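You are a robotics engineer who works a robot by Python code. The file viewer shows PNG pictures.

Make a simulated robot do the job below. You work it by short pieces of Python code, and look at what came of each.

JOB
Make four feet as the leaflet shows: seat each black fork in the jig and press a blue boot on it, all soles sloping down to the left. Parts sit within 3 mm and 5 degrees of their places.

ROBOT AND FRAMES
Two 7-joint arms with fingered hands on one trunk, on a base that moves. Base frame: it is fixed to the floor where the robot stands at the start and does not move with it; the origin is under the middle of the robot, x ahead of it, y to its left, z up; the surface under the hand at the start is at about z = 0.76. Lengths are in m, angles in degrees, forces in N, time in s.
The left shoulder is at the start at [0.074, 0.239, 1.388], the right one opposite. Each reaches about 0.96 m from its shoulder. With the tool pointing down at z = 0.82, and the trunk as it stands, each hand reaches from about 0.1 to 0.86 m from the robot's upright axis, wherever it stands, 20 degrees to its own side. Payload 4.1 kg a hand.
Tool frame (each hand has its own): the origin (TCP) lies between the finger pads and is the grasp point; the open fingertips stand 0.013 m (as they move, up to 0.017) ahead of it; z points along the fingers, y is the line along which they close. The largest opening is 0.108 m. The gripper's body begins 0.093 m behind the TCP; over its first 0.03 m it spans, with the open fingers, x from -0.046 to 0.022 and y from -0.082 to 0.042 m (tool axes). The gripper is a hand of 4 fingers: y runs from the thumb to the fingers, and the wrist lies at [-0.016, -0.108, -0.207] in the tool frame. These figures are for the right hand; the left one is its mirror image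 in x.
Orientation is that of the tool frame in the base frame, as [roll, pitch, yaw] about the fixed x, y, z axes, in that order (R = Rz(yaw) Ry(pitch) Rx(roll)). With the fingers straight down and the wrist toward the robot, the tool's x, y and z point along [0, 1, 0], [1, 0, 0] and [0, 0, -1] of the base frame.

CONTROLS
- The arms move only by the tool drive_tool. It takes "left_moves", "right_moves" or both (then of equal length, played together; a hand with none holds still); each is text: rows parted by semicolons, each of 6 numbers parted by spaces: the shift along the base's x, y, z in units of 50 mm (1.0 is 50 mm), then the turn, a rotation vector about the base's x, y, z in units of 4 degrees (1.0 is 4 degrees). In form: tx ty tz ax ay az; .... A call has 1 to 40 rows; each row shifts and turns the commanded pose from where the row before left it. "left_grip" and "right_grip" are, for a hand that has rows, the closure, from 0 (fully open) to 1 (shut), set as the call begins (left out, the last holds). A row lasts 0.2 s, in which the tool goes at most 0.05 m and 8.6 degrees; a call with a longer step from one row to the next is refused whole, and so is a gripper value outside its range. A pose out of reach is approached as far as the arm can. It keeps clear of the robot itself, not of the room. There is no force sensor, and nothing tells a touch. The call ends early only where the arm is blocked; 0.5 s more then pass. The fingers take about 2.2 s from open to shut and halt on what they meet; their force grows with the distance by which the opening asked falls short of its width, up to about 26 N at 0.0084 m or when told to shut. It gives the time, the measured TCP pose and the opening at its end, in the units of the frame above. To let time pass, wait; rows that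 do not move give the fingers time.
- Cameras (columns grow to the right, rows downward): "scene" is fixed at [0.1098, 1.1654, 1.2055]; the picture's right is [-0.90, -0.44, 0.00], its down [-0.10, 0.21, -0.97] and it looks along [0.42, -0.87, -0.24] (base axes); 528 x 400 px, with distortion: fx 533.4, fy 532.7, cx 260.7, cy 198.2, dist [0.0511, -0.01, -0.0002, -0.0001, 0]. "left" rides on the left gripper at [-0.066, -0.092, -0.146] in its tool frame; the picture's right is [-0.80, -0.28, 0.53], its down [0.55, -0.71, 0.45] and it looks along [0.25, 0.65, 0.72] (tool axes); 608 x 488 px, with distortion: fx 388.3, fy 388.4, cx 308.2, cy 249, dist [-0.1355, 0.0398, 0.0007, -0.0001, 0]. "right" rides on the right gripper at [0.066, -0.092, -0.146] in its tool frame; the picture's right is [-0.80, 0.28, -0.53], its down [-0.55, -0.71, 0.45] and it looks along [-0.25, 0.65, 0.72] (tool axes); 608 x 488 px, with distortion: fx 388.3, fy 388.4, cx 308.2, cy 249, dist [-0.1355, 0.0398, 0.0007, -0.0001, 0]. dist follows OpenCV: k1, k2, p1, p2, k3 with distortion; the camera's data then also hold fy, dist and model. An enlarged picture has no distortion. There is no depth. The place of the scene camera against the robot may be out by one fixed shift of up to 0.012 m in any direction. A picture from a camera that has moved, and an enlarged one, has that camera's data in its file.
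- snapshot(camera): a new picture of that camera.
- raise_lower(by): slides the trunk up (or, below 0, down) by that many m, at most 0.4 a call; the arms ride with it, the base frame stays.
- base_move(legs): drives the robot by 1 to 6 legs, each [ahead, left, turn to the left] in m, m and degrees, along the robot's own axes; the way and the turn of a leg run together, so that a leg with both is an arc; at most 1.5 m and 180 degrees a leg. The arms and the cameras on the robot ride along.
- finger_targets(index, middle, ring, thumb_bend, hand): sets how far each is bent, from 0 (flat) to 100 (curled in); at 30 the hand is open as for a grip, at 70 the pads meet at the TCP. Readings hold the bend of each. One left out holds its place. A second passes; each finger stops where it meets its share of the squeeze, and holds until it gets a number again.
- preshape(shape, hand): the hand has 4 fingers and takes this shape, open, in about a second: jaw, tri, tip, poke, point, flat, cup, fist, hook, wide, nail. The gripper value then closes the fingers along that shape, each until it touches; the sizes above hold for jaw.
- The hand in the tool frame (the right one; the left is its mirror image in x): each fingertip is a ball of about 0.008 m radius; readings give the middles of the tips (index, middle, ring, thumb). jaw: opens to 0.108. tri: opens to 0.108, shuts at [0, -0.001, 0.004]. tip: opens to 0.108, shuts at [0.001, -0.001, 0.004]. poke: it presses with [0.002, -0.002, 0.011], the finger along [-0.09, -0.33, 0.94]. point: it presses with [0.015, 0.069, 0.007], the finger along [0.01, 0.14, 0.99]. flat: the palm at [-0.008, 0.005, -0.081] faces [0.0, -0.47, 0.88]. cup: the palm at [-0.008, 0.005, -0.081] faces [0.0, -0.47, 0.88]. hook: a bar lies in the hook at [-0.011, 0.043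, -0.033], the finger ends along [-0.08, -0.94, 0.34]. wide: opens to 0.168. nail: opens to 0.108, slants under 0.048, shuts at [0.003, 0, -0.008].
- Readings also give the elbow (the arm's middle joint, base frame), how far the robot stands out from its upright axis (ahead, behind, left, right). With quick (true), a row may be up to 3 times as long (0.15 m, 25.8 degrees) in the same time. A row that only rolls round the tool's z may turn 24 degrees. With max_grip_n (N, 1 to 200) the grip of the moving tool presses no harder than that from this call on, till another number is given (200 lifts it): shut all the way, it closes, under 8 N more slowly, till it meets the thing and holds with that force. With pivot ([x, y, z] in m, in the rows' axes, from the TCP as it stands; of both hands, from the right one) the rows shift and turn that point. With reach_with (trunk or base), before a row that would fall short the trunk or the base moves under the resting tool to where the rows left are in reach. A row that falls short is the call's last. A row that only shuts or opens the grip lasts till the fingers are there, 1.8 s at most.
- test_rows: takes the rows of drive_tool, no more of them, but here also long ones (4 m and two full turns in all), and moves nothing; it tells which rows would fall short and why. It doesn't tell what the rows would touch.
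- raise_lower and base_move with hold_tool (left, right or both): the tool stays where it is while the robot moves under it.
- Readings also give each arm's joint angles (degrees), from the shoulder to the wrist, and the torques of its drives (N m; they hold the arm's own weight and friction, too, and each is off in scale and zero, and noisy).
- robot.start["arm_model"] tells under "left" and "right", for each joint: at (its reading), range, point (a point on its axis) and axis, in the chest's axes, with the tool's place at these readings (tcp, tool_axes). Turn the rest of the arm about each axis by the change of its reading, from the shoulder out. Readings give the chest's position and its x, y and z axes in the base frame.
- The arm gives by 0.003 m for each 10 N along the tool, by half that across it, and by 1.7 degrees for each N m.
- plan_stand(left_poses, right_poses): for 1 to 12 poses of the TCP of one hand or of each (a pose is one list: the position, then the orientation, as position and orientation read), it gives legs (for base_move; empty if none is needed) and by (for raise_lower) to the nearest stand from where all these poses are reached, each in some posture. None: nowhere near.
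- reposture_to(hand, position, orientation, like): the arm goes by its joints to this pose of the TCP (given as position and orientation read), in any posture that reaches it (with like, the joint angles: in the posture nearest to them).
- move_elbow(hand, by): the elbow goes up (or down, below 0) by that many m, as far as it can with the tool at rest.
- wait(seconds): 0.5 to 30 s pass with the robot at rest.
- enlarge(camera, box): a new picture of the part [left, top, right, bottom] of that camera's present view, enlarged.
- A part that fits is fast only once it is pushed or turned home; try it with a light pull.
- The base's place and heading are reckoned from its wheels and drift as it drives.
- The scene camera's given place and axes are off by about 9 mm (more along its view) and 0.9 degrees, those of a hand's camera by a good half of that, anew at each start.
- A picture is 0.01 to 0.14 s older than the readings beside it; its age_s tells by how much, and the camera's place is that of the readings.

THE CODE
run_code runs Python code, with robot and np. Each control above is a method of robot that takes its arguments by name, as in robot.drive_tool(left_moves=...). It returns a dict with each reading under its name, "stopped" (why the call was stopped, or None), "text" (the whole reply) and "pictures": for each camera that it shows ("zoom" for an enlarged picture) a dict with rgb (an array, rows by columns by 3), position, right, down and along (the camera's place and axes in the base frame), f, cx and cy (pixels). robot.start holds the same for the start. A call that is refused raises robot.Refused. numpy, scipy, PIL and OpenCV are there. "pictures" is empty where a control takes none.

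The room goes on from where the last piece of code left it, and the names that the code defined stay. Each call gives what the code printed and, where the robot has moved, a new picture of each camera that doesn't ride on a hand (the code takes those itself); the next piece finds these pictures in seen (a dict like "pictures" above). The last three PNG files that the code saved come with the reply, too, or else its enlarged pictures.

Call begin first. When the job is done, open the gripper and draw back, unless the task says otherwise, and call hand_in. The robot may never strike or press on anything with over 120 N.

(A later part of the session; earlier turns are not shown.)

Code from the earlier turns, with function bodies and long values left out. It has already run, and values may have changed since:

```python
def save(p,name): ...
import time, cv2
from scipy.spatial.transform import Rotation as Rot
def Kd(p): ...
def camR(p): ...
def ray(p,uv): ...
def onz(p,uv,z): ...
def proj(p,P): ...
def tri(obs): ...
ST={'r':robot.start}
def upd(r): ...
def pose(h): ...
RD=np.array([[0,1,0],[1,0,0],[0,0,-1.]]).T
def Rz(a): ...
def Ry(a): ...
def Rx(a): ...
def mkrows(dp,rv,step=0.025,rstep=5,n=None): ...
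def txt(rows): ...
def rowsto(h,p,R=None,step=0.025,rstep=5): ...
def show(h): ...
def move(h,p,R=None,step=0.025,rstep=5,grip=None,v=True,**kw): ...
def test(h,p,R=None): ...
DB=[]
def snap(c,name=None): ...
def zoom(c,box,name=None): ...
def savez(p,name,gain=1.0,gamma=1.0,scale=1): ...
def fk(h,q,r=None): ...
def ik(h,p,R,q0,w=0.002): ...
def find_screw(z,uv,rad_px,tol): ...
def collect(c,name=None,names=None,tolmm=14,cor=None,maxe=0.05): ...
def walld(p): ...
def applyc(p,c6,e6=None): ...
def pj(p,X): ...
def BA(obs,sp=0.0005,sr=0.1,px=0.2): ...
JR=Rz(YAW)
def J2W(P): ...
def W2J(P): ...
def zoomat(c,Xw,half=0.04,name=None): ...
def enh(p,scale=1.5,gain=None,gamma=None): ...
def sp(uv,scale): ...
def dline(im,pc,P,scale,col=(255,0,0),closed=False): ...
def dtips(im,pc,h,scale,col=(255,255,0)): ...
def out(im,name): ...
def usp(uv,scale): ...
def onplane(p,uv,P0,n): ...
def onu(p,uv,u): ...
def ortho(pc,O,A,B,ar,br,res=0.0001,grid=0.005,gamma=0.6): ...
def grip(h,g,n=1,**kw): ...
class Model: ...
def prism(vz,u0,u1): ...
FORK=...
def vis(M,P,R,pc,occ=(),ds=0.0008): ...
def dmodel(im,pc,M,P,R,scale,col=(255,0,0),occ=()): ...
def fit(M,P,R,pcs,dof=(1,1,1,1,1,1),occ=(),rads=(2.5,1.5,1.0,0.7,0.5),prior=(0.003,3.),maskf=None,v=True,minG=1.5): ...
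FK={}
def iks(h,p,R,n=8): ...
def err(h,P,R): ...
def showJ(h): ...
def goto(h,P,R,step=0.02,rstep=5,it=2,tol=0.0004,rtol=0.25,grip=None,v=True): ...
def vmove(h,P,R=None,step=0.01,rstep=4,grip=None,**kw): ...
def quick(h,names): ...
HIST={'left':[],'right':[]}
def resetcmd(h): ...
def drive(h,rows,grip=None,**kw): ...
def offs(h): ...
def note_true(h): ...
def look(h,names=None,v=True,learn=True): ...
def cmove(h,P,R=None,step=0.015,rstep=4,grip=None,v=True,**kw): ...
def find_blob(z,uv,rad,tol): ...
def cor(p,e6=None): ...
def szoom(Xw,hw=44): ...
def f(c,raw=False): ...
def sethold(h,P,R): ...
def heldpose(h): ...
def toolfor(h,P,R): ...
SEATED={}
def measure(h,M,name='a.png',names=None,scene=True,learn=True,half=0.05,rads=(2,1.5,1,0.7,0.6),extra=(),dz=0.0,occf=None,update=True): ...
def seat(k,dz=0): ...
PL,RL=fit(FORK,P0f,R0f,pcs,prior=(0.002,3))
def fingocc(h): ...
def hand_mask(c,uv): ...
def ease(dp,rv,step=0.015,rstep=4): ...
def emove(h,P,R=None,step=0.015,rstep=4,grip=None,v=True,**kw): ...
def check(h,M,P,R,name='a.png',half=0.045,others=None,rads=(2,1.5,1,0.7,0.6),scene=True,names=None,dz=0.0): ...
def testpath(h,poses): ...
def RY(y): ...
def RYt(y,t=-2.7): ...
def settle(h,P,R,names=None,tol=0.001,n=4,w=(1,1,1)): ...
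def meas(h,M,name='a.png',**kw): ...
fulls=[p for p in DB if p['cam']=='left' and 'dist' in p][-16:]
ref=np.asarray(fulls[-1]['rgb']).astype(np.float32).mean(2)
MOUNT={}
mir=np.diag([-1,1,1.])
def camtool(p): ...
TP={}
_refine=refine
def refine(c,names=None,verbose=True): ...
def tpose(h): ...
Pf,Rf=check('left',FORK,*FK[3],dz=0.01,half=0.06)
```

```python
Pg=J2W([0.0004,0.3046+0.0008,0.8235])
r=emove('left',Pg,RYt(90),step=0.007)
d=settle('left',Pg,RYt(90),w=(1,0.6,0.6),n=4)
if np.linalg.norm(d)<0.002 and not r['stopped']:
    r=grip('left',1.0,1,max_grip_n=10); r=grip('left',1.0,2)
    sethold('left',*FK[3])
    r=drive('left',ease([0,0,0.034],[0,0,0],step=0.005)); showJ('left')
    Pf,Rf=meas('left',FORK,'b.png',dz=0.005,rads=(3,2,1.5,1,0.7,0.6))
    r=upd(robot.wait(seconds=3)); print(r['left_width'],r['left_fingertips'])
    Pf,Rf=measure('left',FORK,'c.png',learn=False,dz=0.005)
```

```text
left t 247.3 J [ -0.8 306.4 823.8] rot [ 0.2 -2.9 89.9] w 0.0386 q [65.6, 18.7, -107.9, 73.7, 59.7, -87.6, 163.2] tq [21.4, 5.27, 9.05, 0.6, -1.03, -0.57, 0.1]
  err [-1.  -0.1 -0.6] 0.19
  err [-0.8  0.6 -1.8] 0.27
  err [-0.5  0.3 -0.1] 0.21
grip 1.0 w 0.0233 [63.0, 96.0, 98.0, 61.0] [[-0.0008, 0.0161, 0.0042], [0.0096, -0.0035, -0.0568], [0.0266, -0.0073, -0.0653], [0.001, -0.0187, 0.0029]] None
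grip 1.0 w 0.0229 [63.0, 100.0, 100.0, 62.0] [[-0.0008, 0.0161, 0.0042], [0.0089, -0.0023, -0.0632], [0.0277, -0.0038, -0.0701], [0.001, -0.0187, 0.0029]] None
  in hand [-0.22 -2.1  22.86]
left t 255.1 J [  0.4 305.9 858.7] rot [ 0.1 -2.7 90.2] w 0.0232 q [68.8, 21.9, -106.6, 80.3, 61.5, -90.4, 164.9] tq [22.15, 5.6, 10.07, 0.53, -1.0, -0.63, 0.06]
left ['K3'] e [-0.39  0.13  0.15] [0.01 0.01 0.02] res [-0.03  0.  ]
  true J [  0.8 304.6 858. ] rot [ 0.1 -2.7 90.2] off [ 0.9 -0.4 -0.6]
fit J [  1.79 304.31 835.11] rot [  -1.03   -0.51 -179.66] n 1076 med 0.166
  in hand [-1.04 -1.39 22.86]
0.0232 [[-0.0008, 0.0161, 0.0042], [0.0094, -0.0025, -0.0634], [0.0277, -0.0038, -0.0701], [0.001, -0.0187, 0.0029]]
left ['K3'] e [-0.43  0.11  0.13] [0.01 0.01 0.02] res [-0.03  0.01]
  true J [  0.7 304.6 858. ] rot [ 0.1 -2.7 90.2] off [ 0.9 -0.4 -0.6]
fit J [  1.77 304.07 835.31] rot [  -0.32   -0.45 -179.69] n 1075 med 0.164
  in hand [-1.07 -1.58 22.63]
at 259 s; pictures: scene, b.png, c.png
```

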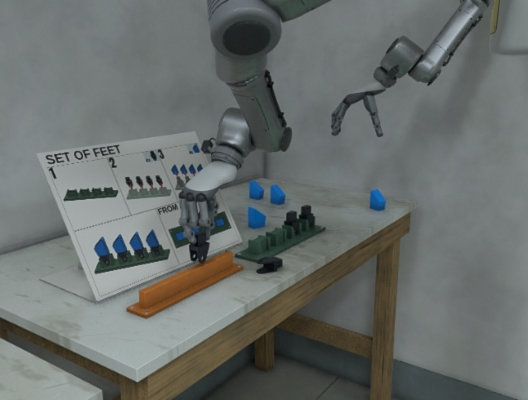

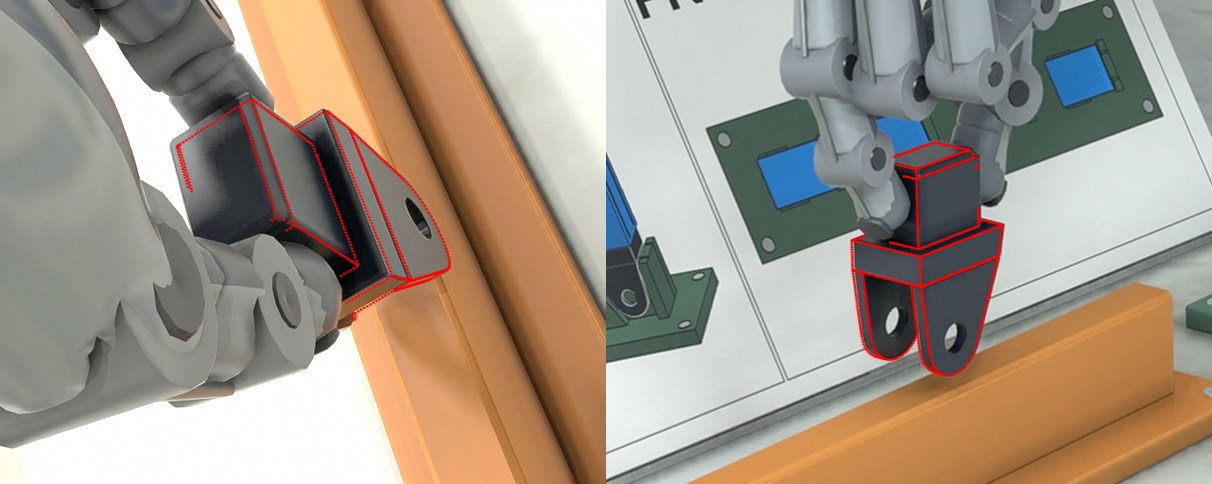

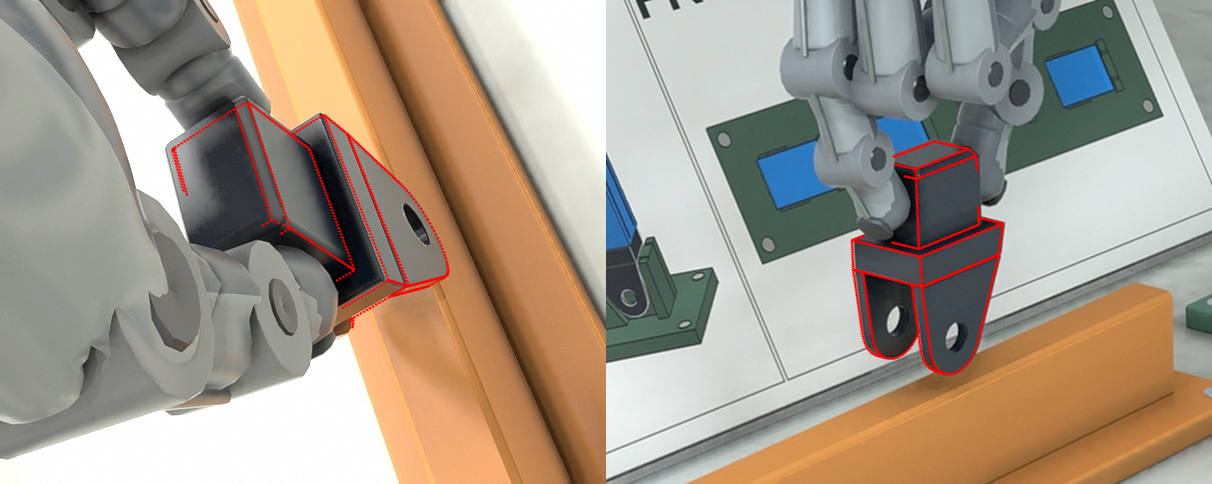

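```python
r=emove('left',*toolfor('left',J2W([0.003,0.304,0.850]),JR@Rz(180)),step=0.01)
r=emove('left',*toolfor('left',J2W([0.003,0.22,0.855]),JR@Rz(90)),step=0.015,rstep=5)
if r['left_width']>0.012 and not r['stopped']:
    r=emove('left',*toolfor('left',J2W([0.003,0.11,0.855]),JR),step=0.015,rstep=5)
if r['left_width']>0.012 and not r['stopped']:
    r=emove('left',*toolfor('left',seat(2,0.043),JR),step=0.012)
    Pf,Rf=meas('left',FORK,rads=(3,2,1.5,1,0.7,0.6))
    r=cmove('left',*toolfor('left',seat(2,0.034),JR),step=0.004)
    Pf,Rf=meas('left',FORK)
    r=cmove('left',*toolfor('left',seat(2,0.032),JR),step=0.004)
    Pf,Rf=meas('left',FORK)
```

```text
left t 259.7 J [  1.2 306.6 874.2] rot [-0.2 -2.4 90.3] w 0.023 q [69.7, 23.5, -105.6, 83.2, 61.7, -91.6, 165.5] tq [22.63, 6.36, 10.66, 0.9, -1.05, -0.56, -0.02]
left t 265.2 J [  3.6 221.9 879.6] rot [-0.7 -2.7  0.2] w 0.0234 q [74.9, 32.6, -125.0, 97.2, 8.1, -49.9, 128.0] tq [20.88, 7.84, 10.3, 1.3, -0.82, -0.32, 0.1]
left t 270.7 J [  5.3 109.2 879. ] rot [ -0.3  -3.  -89.8] w 0.0234 q [69.5, 22.6, -111.0, 58.2, -22.8, 33.7, 81.4] tq [23.54, 7.14, 10.78, 0.29, 1.01, 0.1, 0.1]
left t 273.0 J [  2.6  32.8 864.3] rot [ -0.3  -3.  -89.8] w 0.0236 q [69.6, 12.9, -112.4, 51.5, -21.7, 32.0, 84.6] tq [22.52, 5.36, 10.62, 0.14, 0.94, 0.07, 0.02]
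left ['J3'] e [ 0.17  0.31 -0.41] [ 0.03 -0.01  0.  ] res [0.01 0.04]
  true J [  2.6  33.2 864.9] rot [ -0.3  -3.  -89.7] off [ 2.  -0.5 -0.4]
fit J [  1.51  33.22 841.36] rot [-0.59 -0.12 -1.19] n 1045 med 0.193
  in hand [-0.96 -1.23 23.51]
left t 274.8 J [  0.9  32.2 858.2] rot [ -0.9  -2.4 -88.9] w 0.0235 q [69.3, 12.7, -112.9, 51.4, -21.7, 31.3, 85.5] tq [23.06, 5.3, 10.22, -0.06, 0.99, 0.14, 0.04]
left ['J3'] e [-0.01 -0.06  0.07] [-0.01  0.    0.  ] res [-0.   -0.01]
  true J [  0.4  32.5 857.2] rot [ -0.8  -2.6 -89. ] off [ 1.5 -1.  -0.1]
fit J [ -1.55  33.59 835.73] rot [-0.37  0.03 -0.58] n 1041 med 0.196
  in hand [-1.6  -2.11 21.45]
left t 276.4 J [  0.8  32.6 853.7] rot [ -0.4  -2.1 -88.4] w 0.0235 q [69.0, 11.9, -113.2, 50.3, -21.6, 30.9, 85.5] tq [22.77, 5.21, 9.74, 0.04, 0.97, 0.1, 0.1]
left ['J3'] e [ 0.31 -0.66  1.35] [-0.05  0.    0.02] res [-0.05 -0.03]
  true J [  2.   32.2 853.5] rot [ -0.5  -2.2 -88.4] off [ 1.4 -1.2  0.1]
fit J [  0.6   32.85 830.72] rot [ 0.58 -0.06  0.15] n 1040 med 0.174
  in hand [-1.19 -1.52 22.78]
at 277 s; pictures: scene, a.png
```

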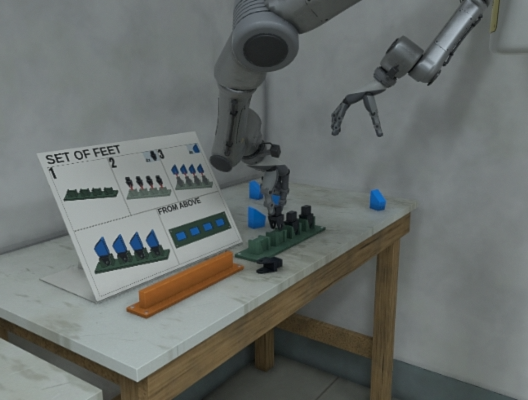

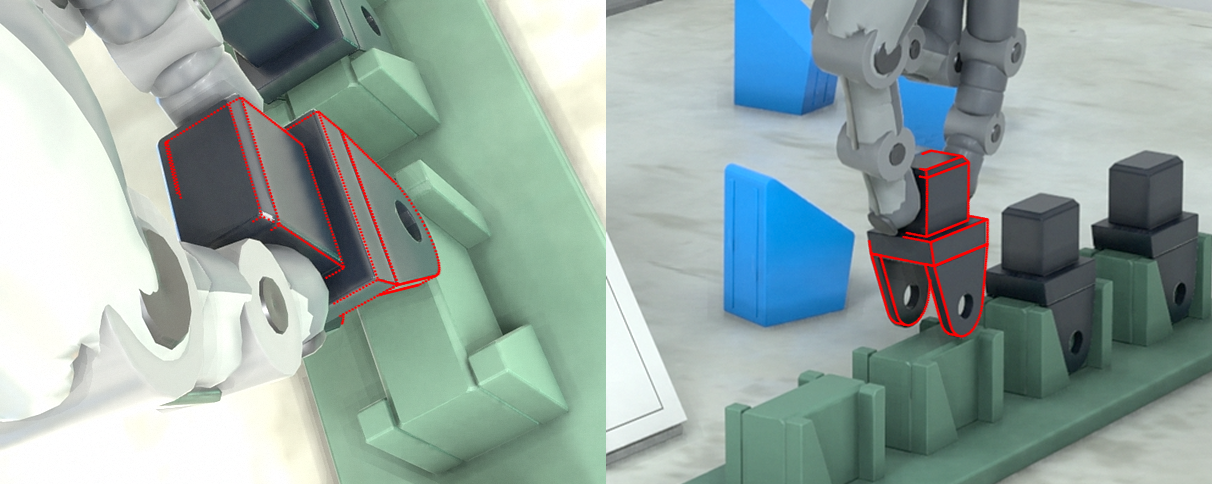

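```python
r=drive('left',mkrows(JR@np.array([-0.0004,0.0008,0]),[0,0,0],n=1)+[np.zeros(6)]+mkrows([0,0,-0.009],[0,0,0],step=0.002))
Pf,Rf=meas('left',FORK,learn=False,rads=(3,2,1.5,1,0.7,0.6))
```

```text
left ['J3'] e [ 0.16 -0.19  0.24] [-0.02  0.    0.01] res [-0.02 -0.01]
  true J [  2.8  33.8 844.5] rot [ -0.4  -2.2 -88.5] off [ 1.4 -1.2  0.1]
fit J [  0.97  34.08 821.4 ] rot [ 0.33  1.33 -0.27] n 1018 med 0.167
  in hand [-1.64 -1.2  23.11]
at 279 s; pictures: scene, a.png
```

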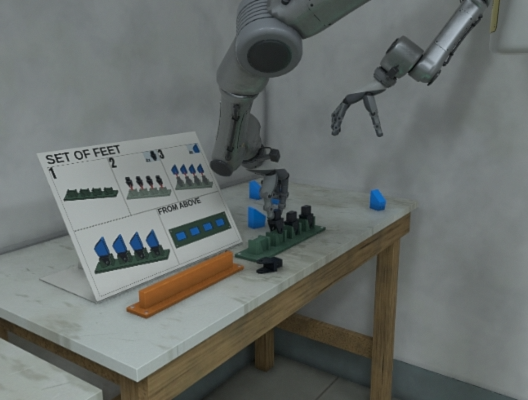

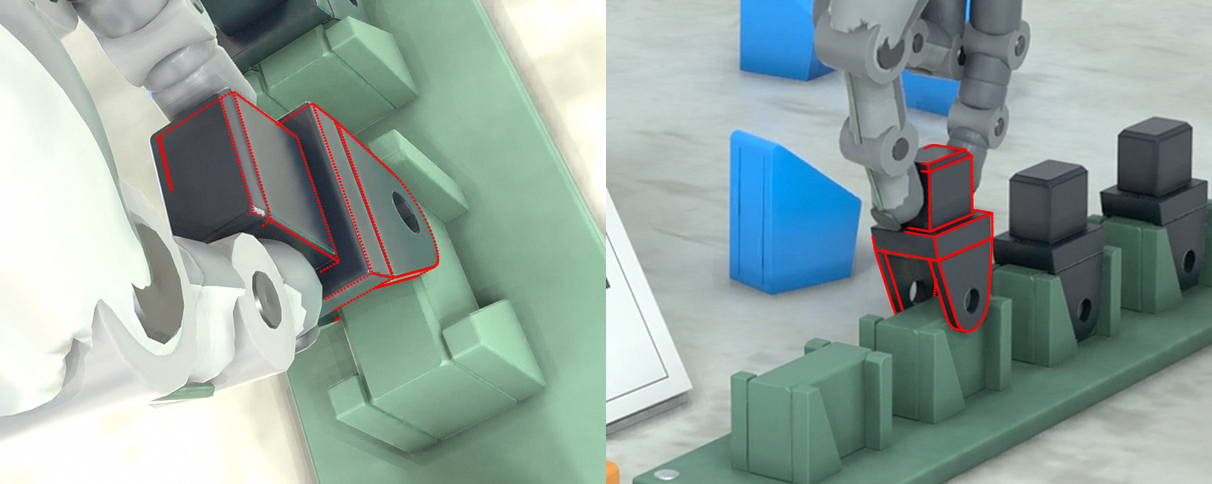

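```python
r=drive('left',mkrows(JR@np.array([-0.0007,0,0]),[0,0,0],n=1)+mkrows([0,0,0.7992-Pf[2]-0.0007],[0,0,0],step=0.0025));showJ('left')
Pf,Rf=meas('left',FORK,'a.png',learn=False,rads=(3,2,1.5,1,0.7,0.6))
if abs(Pf[2]-0.7997)<0.001:
    r=grip('left',0.65,3)
    r=drive('left',ease([0,0,0.04],[0,0,0],step=0.008))
    r=emove('left',J2W([-0.01,0.11,0.885]),RY(-45),rstep=5)
    Pf,Rf=check('left',FORK,seat(2),JR,'b.png'); SEATED['F2']=(FORK,Pf,Rf)
```

```text
left t 282.1 J [  1.5  35.1 822.6] rot [ -0.4  -2.1 -88.4] w 0.0237 q [65.0, 8.8, -112.9, 42.9, -20.4, 33.3, 81.5] tq [20.54, 3.31, 7.39, -0.54, 0.67, 0.05, -0.06]
left ['J3'] e [ 0.56 -0.41  0.84] [-0.03  0.    0.03] res [-0.05 -0.01]
  true J [  0.9  34.8 822.9] rot [ -0.4  -2.2 -88.4] off [ 1.3 -1.2  0.2]
fit J [ -0.27  35.22 800.36] rot [ 0.12 -0.62  0.05] n 859 med 0.149
  in hand [-1.05 -1.29 22.5 ]
grip 0.65 w 0.0401 [56.0, 93.0, 95.0, 55.0] [[0.0004, 0.027, 0.0045], [0.0088, -0.0046, -0.052], [0.0277, -0.0062, -0.0597], [0.002, -0.0272, 0.0031]] None
left t 288.8 J [-11.4 111.2 887.5] rot [  0.   -0.1 -45.3] w 0.0401 q [82.2, 23.6, -130.8, 84.6, -15.6, -15.2, 124.2] tq [22.75, 6.53, 9.44, 0.07, 0.18, -0.35, 0.01]
left ['J0', 'J1', 'J3', 'K2'] e [-0.01 -0.05 -0.14] [-0.08  0.03 -0.  ] res [-0.05  0.06  0.07  0.14 -0.02 -0.05  0.01 -0.17]
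  true J [-10.7 109.7 885.8] rot [  0.1  -0.2 -45.4] off [ 1.1 -0.7  0.7]
fit J [  0.31  34.28 799.88] rot [ 0.41 -0.08  0.06] n 1115 med 0.145
at 289 s; pictures: scene, a.png, b.png
```

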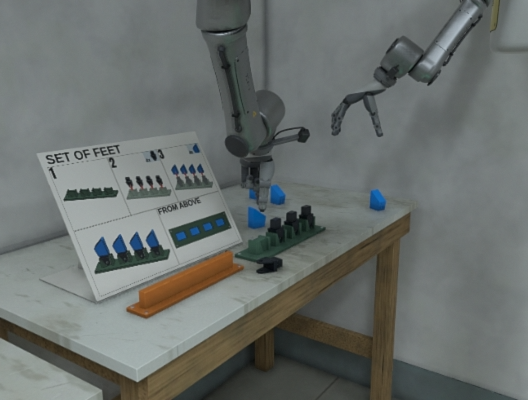

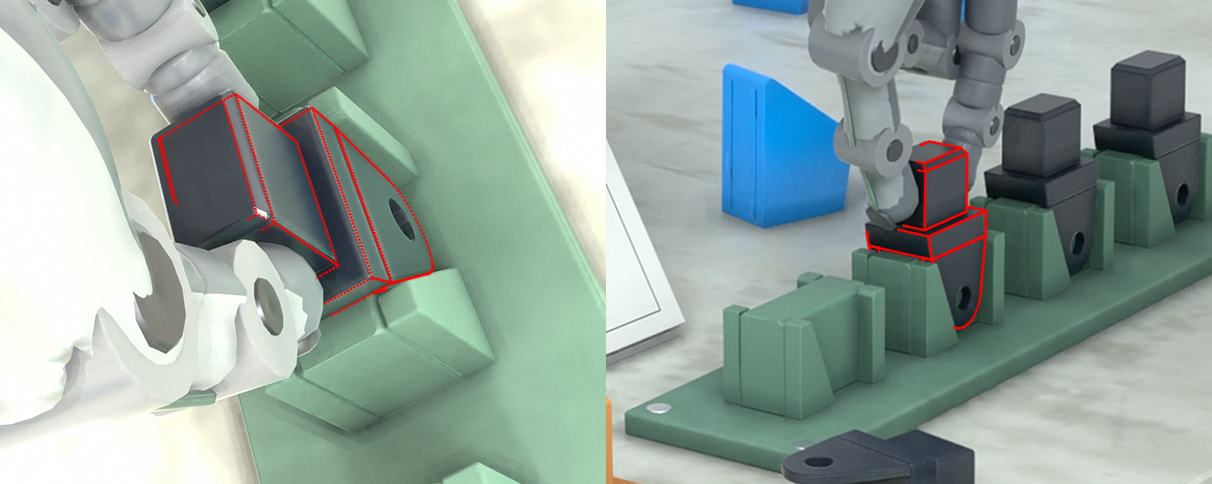

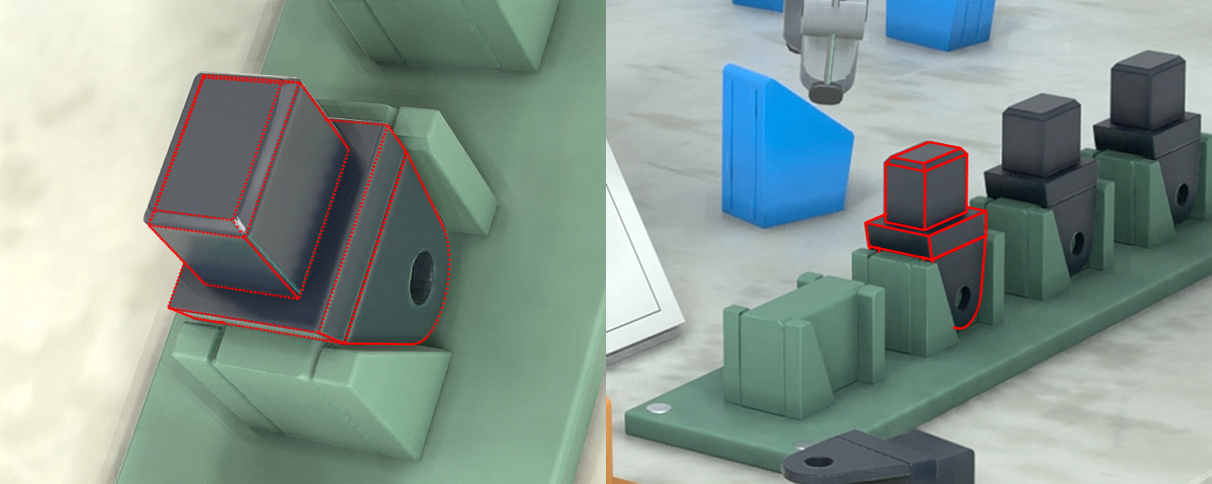

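```python
r=emove('left',J2W([-0.02,0.50,0.93]),RY(-45),step=0.035)
al=np.radians(35)
Rrel=np.array([[np.sin(al),0,-np.cos(al)],[0,-1,0],[-np.cos(al),0,-np.sin(al)]]).T   # tool axes in the fork frame
Rrel=Rrel@Rot.from_euler('x',-2.7,degrees=True).as_matrix()
print(np.linalg.det(Rrel),(RD.T@Ry(-2.7)@RD)[1:,1:],Rot.from_euler('x',-2.7,degrees=True).as_matrix()[1:,1:])
def graspL(Pf,Rf,back=0.0):
    Rt=Rf@Rrel; return Pf+Rf@np.array([0,0,0.0195])-Rt@np.array([0,-0.001,0.0035+back]),Rt
resetcmd('right')
Pp,Rp=graspL(PL,RL);print(W2J(Pp),JR.T@Rp)
P2,R2=graspL(J2W([0,0.29,0.8005]),JR@Rz(180));print(W2J(P2),JR.T@R2)
r=testpath('right',[(J2W([-0.08,0.10,0.92]),Rp),graspL(PL,RL,0.05),(Pp,Rp),(Pp+[0,0,0.09],Rp),(P2+[0,0,0.06],R2),(P2,R2)])
print(ik('right',Pp,Rp,[30,30,-60,90,0,-50,80]),ik('right',P2,R2,[30,30,-60,90,0,-50,80]))
```

```text
left t 293.3 J [-18.7 500.1 929.8] rot [  0.1  -0.1 -44.8] w 0.0401 q [58.5, 64.9, -100.2, 74.2, -24.6, 24.1, 93.5] tq [19.66, 13.76, 11.35, 0.19, 0.82, -0.03, 0.13]
1.0 [[ 0.9989  0.0471]
 [-0.0471  0.9989]] [[ 0.9989  0.0471]
 [-0.0471  0.9989]]
[-0.0765  0.1488  0.7762] [[ 0.1584  0.9768  0.1444]
 [ 0.8059 -0.2124  0.5527]
 [ 0.5705  0.0288 -0.8208]]
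[-0.0029  0.2908  0.822 ] [[-0.5736 -0.0386  0.8182]
 [ 0.      0.9989  0.0471]
 [-0.8192  0.027  -0.5729]]
13 every row is in reach
right fingertips at the last pose, as now bent (base frame): [[0.647, 0.348, 0.813], [0.658, 0.347, 0.828], [0.665, 0.345, 0.845], [0.638, 0.226, 0.823]]
(array([  2.,   9., -49.,  80., -36., -38., 109.]), 0.0) (array([ 34.,   7., -79.,  58., -48., -28.,  36.]), 0.0)
at 293 s; pictures: scene
```

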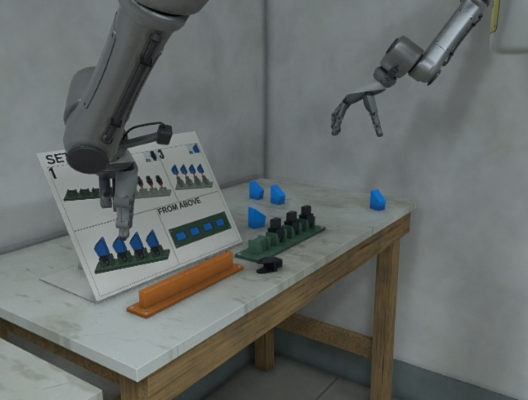

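```python
r=upd(robot.preshape(shape='tip',hand='right'))
r=emove('right',J2W([-0.08,0.10,0.90]),Rp,step=0.03,rstep=5,grip=0.62);print(r['right_elbow'],r['right_fingertips'])
if not r['stopped']:
    upd(robot.wait(seconds=0.5));look('right')
    r=emove('right',*graspL(PL,RL,0.045),step=0.015)
    PL,RL=check('right',FORK,PL,RL,half=0.06)
    out(enh(snap('right'),1.2),'b.png')
    out(enh(szoom(PL+[0,0,0.05],80),1.5),'c.png')
```

```text
right t 299.7 J [-82.1  97.3 899. ] rot [ 34.5  -1.6 -12.3] w 0.0387 q [29.0, 39.5, -84.8, 112.0, -20.8, -66.8, 138.3] tq [15.89, 5.19, 8.54, 4.79, -1.78, -0.21, 0.07]
[0.2899, -0.2857, 1.1191] [[-0.0002, 0.0278, 0.0037], [-0.0099, -0.0039, -0.051], [-0.0275, -0.0069, -0.0596], [-0.0022, -0.0286, 0.0029]]
right ['J0', 'J1', 'K1', 'K2'] e [ 1.05 -0.57  0.58] [-0.01 -0.04 -0.02] res [ 0.04 -0.01 -0.02 -0.03 -0.06  0.05  0.07 -0.06]
  true J [-82.2  96.4 899.7] rot [ 34.6  -1.8 -12.4] off [-2.7 -3.1 -0.3]
right t 302.4 J [-83.6 125.  810.1] rot [ 35.3  -1.6 -12.4] w 0.0387 q [26.0, 30.9, -86.3, 92.8, -28.3, -57.2, 145.7] tq [16.32, 2.47, 7.79, 4.35, -1.37, -0.34, 0.05]
right ['J0', 'J1', 'K1', 'K2'] e [ 0.6   0.08 -0.01] [-0.   -0.   -0.01] res [-0.04 -0.02 -0.06 -0.01 -0.01  0.    0.12  0.01]
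  true J [-83.5 124.8 811.4] rot [ 35.2  -1.6 -12.4] off [-3.  -2.3 -1.6]
fit J [-73.48 170.2  773.34] rot [ 53.58 -89.19  25.53] n 1263 med 0.17
at 303 s; pictures: scene, a.png, b.png, c.png
```

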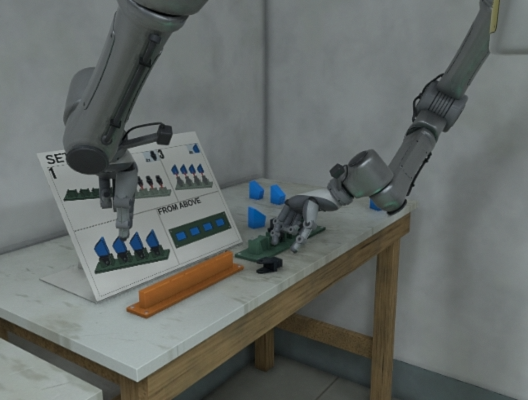

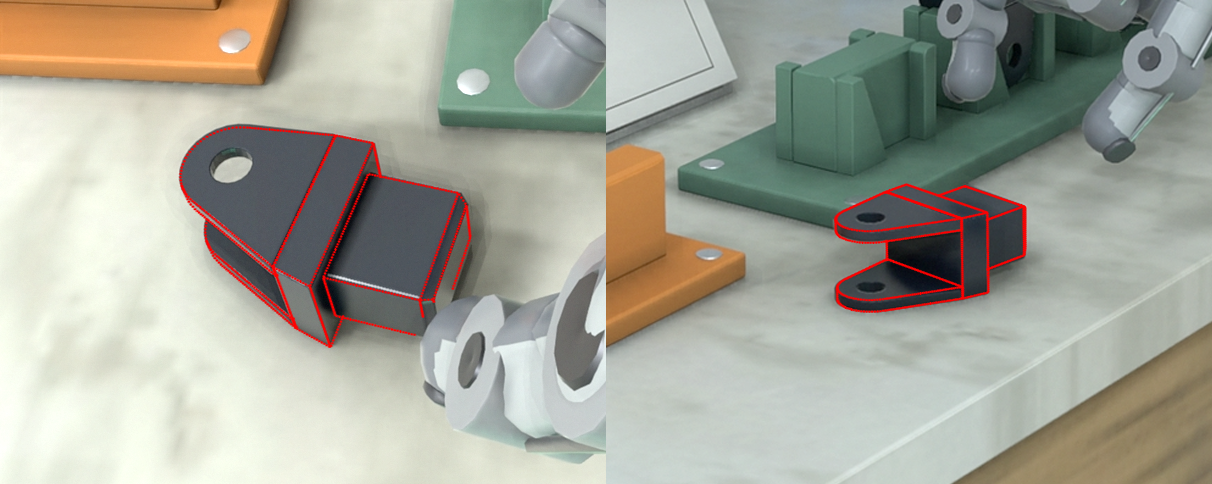

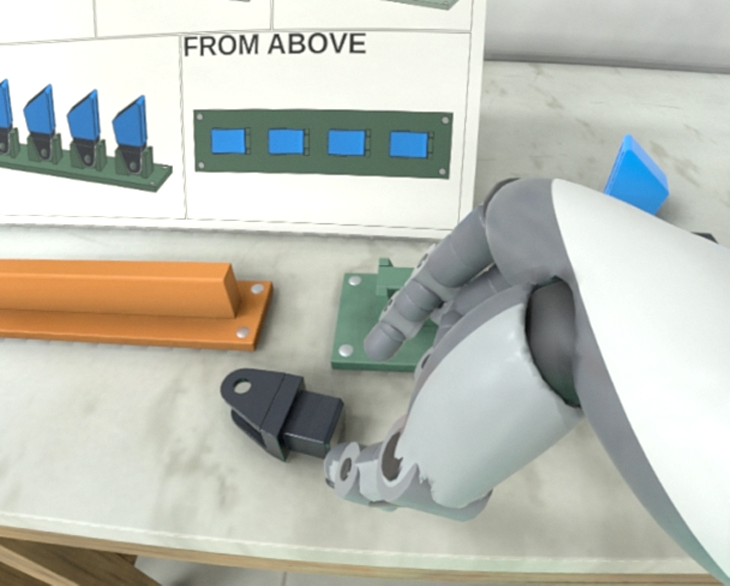

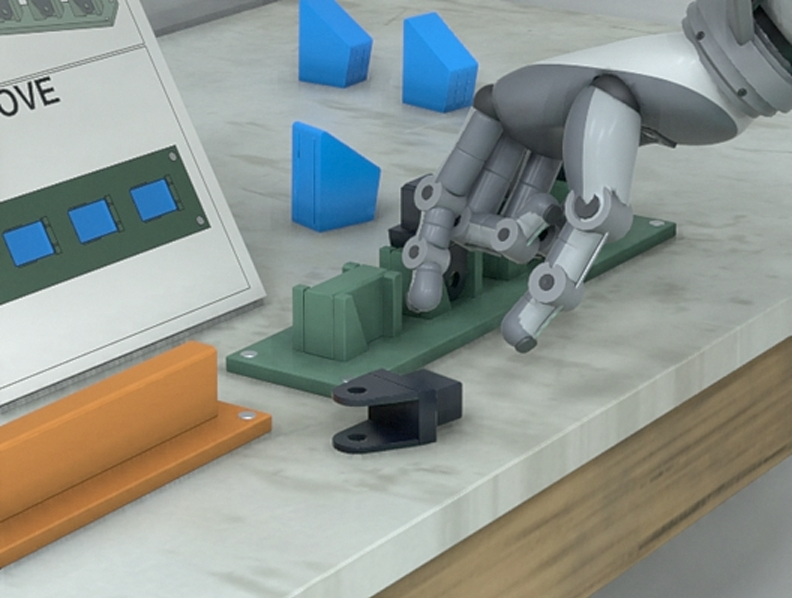

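```python
r=emove('right',*graspL(PL,RL,0.014),step=0.008)
upd(robot.wait(seconds=0.5));look('right')
out(enh(szoom(PL+[0,0,0.02],55),1.5),'c.png')
if not r['stopped']:
    Pp,Rp=graspL(PL,RL)
    r=emove('right',Pp,Rp,step=0.005)
    settle('right',Pp,Rp,tol=0.0009,n=3)
    check('right',FORK,PL,RL,half=0.06)
    out(enh(szoom(PL+[0,0,0.02],55),1.5),'b.png')
```

```text
right t 304.1 J [-79.  142.6 787.6] rot [ 34.4  -1.7 -12.4] w 0.0387 q [26.7, 27.2, -87.0, 86.5, -28.4, -55.6, 146.9] tq [17.02, 2.2, 7.6, 4.47, -1.32, -0.36, 0.06]
right ['J1', 'K1', 'K2'] e [ 0.91 -0.3   0.83] [-0.   -0.02 -0.02] res [-0.03 -0.03 -0.04  0.02  0.09 -0.04]
  true J [-78.9 141.2 788.6] rot [ 34.4  -1.6 -12.4] off [-3.1 -2.3 -1.4]
right t 305.8 J [-78.4 149.2 777.2] rot [ 34.4  -1.7 -12.4] w 0.0387 q [26.4, 25.3, -86.8, 83.1, -29.2, -54.3, 147.7] tq [16.27, 2.26, 7.65, 4.14, -1.26, -0.43, 0.07]
  err [-1.3 -0.2  0.9] 0.06
  err [-1.  -0.2  0.5] 0.06
  err [-0.2  0.9 -0.1] 0.08
right ['J1', 'K1', 'K2'] e [-0.33 -0.68 -0.13] [-0.02 -0.   -0.  ] res [ 0.02 -0.05 -0.01  0.04  0.01  0.02]
  true J [-76.9 149.8 776.3] rot [ 34.5  -1.6 -12.4] off [-3.9 -2.1 -1. ]
fit J [-73.5  170.39 773.35] rot [ 48.85 -89.25  29.9 ] n 1243 med 0.158
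at 309 s; pictures: scene, c.png, a.png, b.png
```

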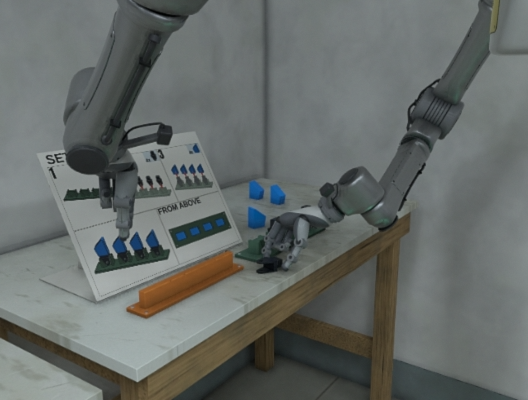

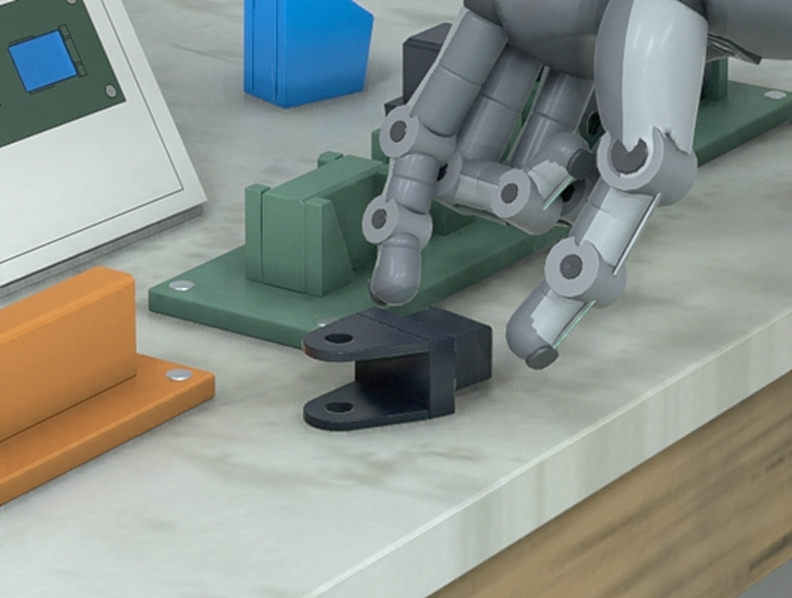

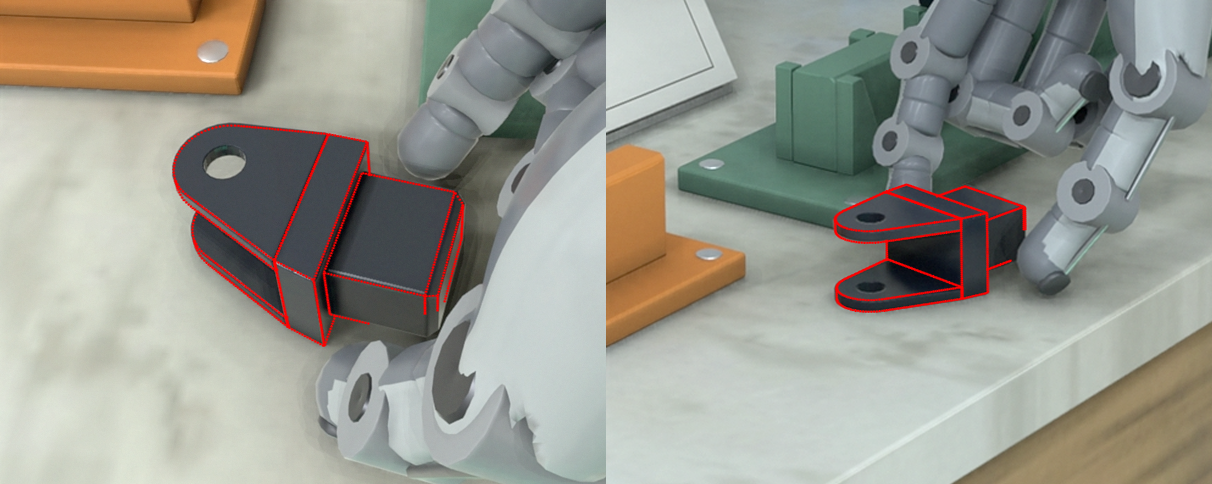

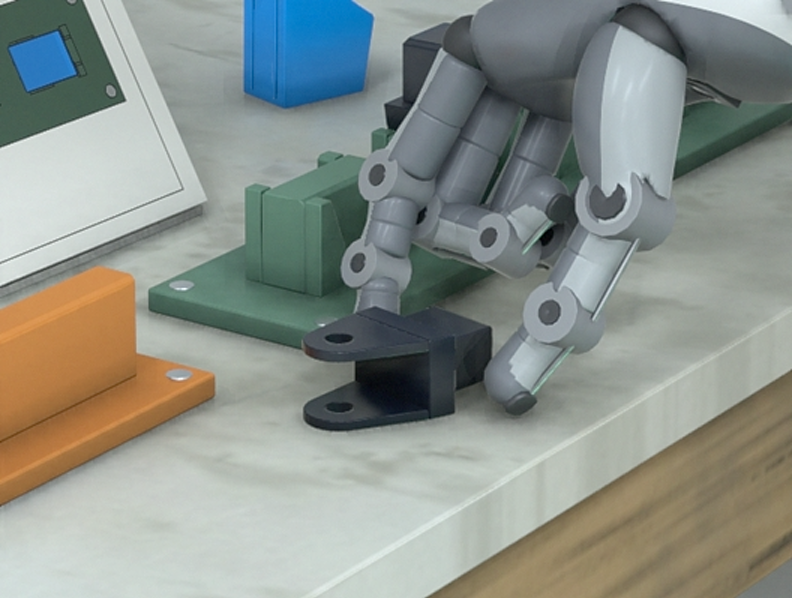

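```python
r=grip('right',1.0,1,max_grip_n=11); r=grip('right',1.0,2)
sethold('right',PL,RL)
r=drive('right',ease([0,0,0.008],[0,0,0],step=0.003)); showJ('right')
Pf,Rf=meas('right',FORK,'a.png',rads=(3,2,1.5,1,0.7,0.6),half=0.06);print(np.round(Rot.from_matrix(RL.T@Rf).as_rotvec(degrees=True),1))
r=upd(robot.wait(seconds=4)); print(r['right_width'],r['right_fingertips'])
Pf,Rf=measure('right',FORK,'b.png',learn=False,half=0.06);print(np.round(Rot.from_matrix(RL.T@Rf).as_rotvec(degrees=True),1))
```

```text
grip 1.0 w 0.0202 [63.0, 96.0, 98.0, 61.0] [[0.0, 0.0153, 0.0043], [-0.0098, -0.0041, -0.0552], [-0.0274, -0.0066, -0.0636], [-0.0011, -0.0201, 0.0033]] None
grip 1.0 w 0.0202 [63.0, 100.0, 100.0, 61.0] [[0.0, 0.0153, 0.0043], [-0.009, -0.0028, -0.0625], [-0.0266, -0.0062, -0.0715], [-0.0011, -0.0201, 0.0033]] None
  in hand [15.4  -1.11 14.16]
right t 312.7 J [-77.  149.3 783.1] rot [ 34.5  -1.7 -12.3] w 0.0204 q [26.6, 25.7, -86.4, 84.5, -28.4, -54.9, 146.6] tq [16.5, 1.85, 7.64, 4.06, -1.48, -0.29, 0.11]
right ['J1', 'K1', 'K2'] e [ 0.7  -0.67  0.72] [-0.02 -0.02 -0.  ] res [-0.02 -0.12 -0.03  0.02  0.09  0.03]
  true J [-76.  149.2 784. ] rot [ 34.5  -1.7 -12.4] off [-3.8 -2.1 -1. ]
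fit J [-73.92 169.88 782.37] rot [-116.99  -89.05 -164.29] n 1102 med 0.151
  in hand [16.15 -2.45 12.99]
[-0.4 -0.9  1.5]
0.0201 [[0.0, 0.0153, 0.0043], [-0.008, -0.0033, -0.0633], [-0.0266, -0.0062, -0.0715], [-0.0011, -0.0201, 0.0033]]
right ['J1', 'K1', 'K2'] e [ 0.66 -0.68  0.74] [-0.02 -0.02 -0.  ] res [-0.03 -0.11 -0.03  0.03  0.09  0.02]
  true J [-76.  149.2 784. ] rot [ 34.5  -1.7 -12.4] off [-3.8 -2.1 -1. ]
fit J [-73.88 169.88 782.29] rot [-118.8   -89.07 -162.52] n 1091 med 0.157
  in hand [16.12 -2.37 13.09]
[-0.4 -0.9  1.5]
at 317 s; pictures: scene, a.png, b.png
```

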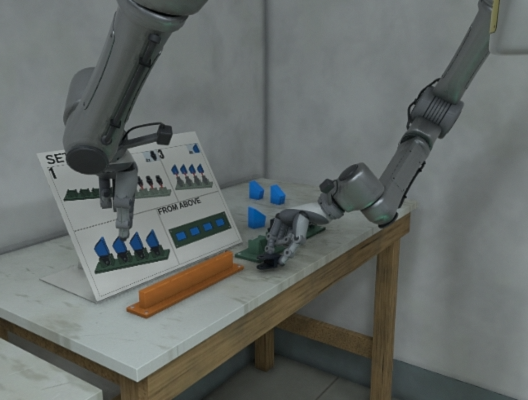

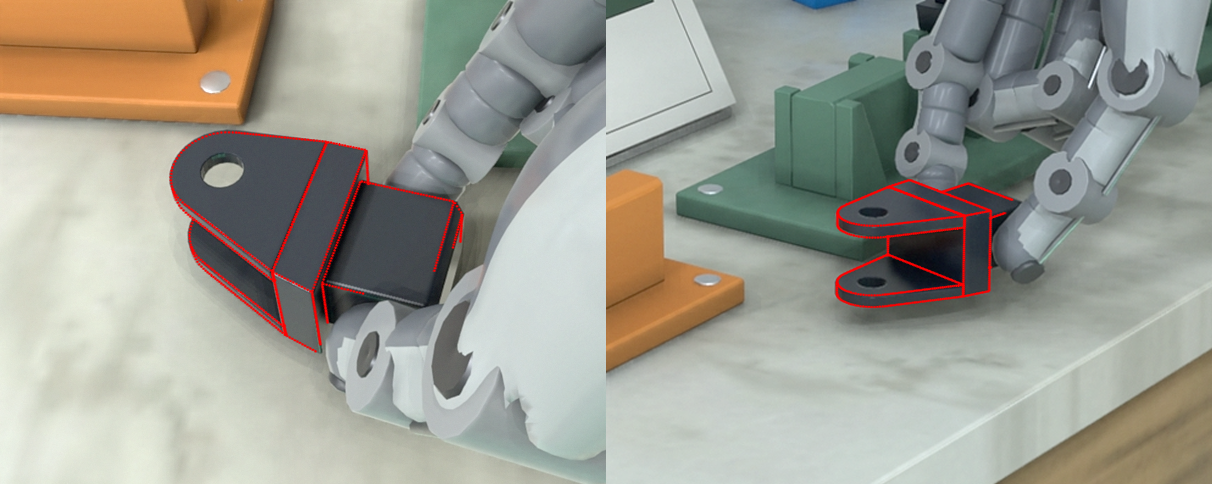

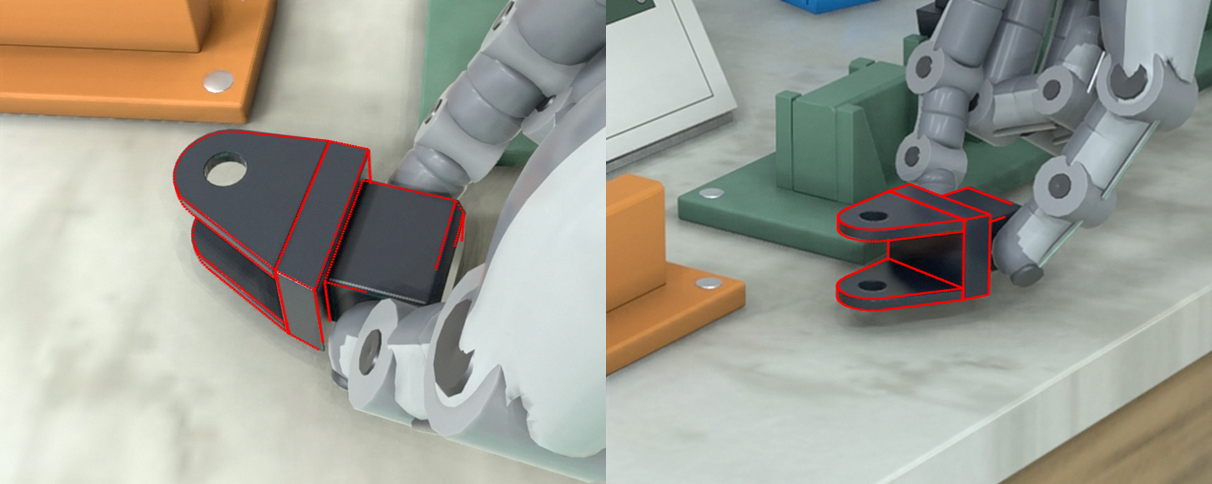

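```python
r=drive('right',ease([0,0,0.095],[0,0,0],step=0.012)); showJ('right')
RR=JR@Rz(180)
P2,R2=toolfor('right',J2W([0,0.29,0.8005+0.055]),RR)
r=testpath('right',[(P2,R2),(P2-[0,0,0.056],R2)])
r=emove('right',P2,R2,step=0.015,rstep=4.5);print(r['right_elbow'])
if not r['stopped']:
    Pf,Rf=meas('right',FORK,'a.png',rads=(3,2,1.5,1,0.7,0.6),half=0.06)
    out(enh(snap('right'),1.2),'b.png')
```

```text
right t 319.9 J [-76.6 149.4 878.9] rot [ 34.5  -1.7 -12.3] w 0.0201 q [30.4, 31.1, -84.8, 103.6, -19.8, -66.8, 137.9] tq [17.23, 2.29, 8.6, 4.46, -1.68, -0.18, 0.11]
7 every row is in reach
right fingertips at the last pose, as now bent (base frame): [[0.647, 0.302, 0.816], [0.594, 0.291, 0.862], [0.598, 0.288, 0.881], [0.642, 0.267, 0.818]]
right t 328.1 J [ -3.  293.8 874.9] rot [-55.6  -1.2  91.2] w 0.0186 q [64.7, 10.1, -119.5, 73.8, -23.7, -51.4, 64.4] tq [27.18, 2.52, 9.29, 0.26, -0.74, -0.81, 0.24]
[0.4546, -0.0596, 1.2137]
right ['K0'] e [ 0.51 -1.81 -0.5 ] [-0.05 -0.01 -0.03] res [-0.03  0.04]
  true J [ -2.4 291.7 876.3] rot [-55.8  -0.9  91. ] off [-3.9 -2.5 -0.9]
fit J [  0.38 290.74 854.19] rot [   1.37   -1.5  -179.88] n 1095 med 0.162
  in hand [16.68 -1.36 14.7 ]
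at 329 s; pictures: scene, a.png, b.png
```

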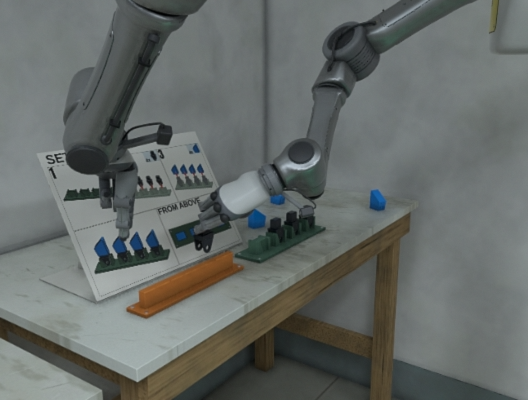

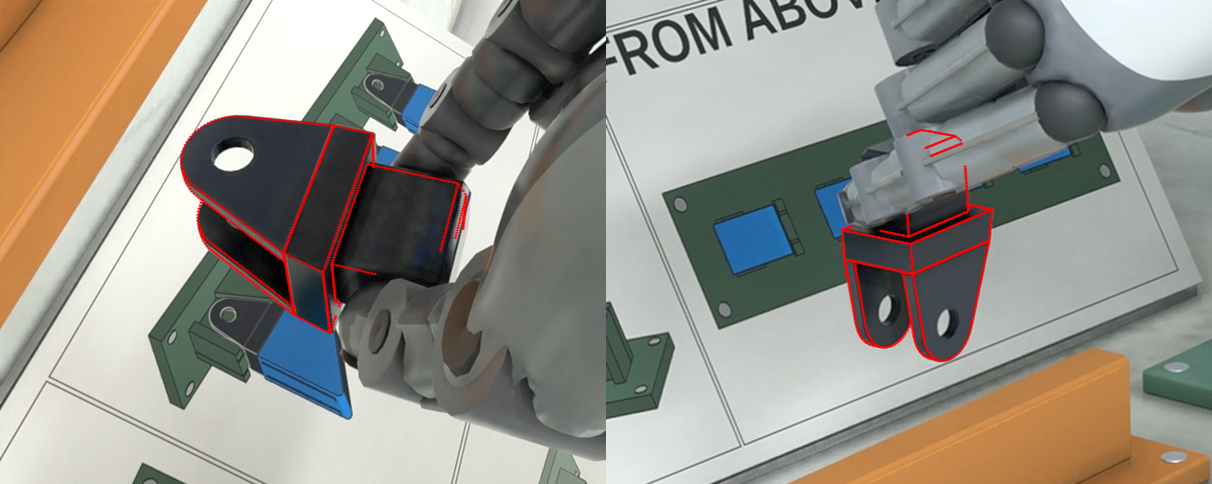

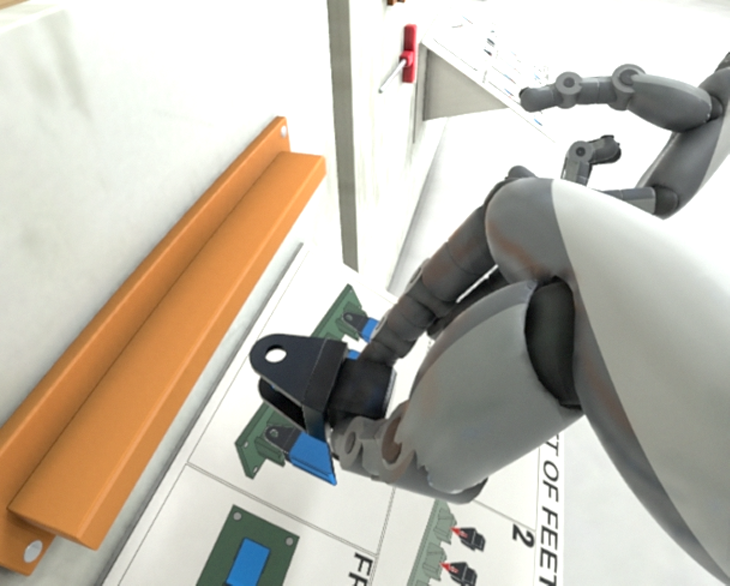

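```python
def relmove(h,Pf,Rf,Pt,Rt,step=0.004,rot=True):
    """move the held thing from its measured pose to the wanted pose"""
    p,R=tpose(h);D=Rt@Rf.T if rot else np.eye(3);p2=Pt+D@(p-Pf)
    return drive(h,mkrows(p2-p,Rot.from_matrix(D).as_rotvec(degrees=True),step,2)+[np.zeros(6)])
def rack(v,dz): return J2W([0.0002,v,0.8005+dz])
r=relmove('right',Pf,Rf,rack(0.29,0.034),RR,0.006);showJ('right')
Pf,Rf=meas('right',FORK,'a.png',rads=(3,2,1.5,1,0.7,0.6),half=0.06)
r=relmove('right',Pf,Rf,rack(0.29,0.031),RR,0.004,rot=False)
r=drive('right',mkrows([0,0,-0.010],[0,0,0],step=0.002))
Pf,Rf=meas('right',FORK,'b.png',rads=(3,2,1.5,1,0.7,0.6),half=0.06)
```

```text
right t 330.1 J [ -0.4 292.  855.5] rot [-57.2  -2.6  91. ] w 0.0185 q [61.4, 8.8, -119.6, 68.3, -29.0, -50.8, 67.6] tq [26.19, 1.14, 9.06, 0.53, -0.47, -0.78, 0.15]
right ['K1', 'K2'] e [ 0.06 -1.3  -0.26] [-0.    0.03 -0.19] res [ 0.13 -0.09 -0.25  0.14]
  true J [ -1.3 291.3 856.2] rot [-57.2  -2.5  90.7] off [-3.  -2.3 -1.1]
fit J [  1.06 290.2  834.5 ] rot [  0.32   0.16 178.89] n 1086 med 0.167
  in hand [16.88 -2.08 13.67]
right ['K1'] e [-0.34 -0.22 -0.61] [ 0.01  0.   -0.01] res [-0.01 -0.  ]
  true J [ -4.6 291.4 844.8] rot [-57.2  -2.6  90.9] off [-3.4 -1.9 -0.6]
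fit J [ -1.57 290.61 823.  ] rot [  0.3    0.84 178.95] n 1018 med 0.15
  in hand [16.69 -1.84 14.29]
at 334 s; pictures: scene, a.png, b.png
```

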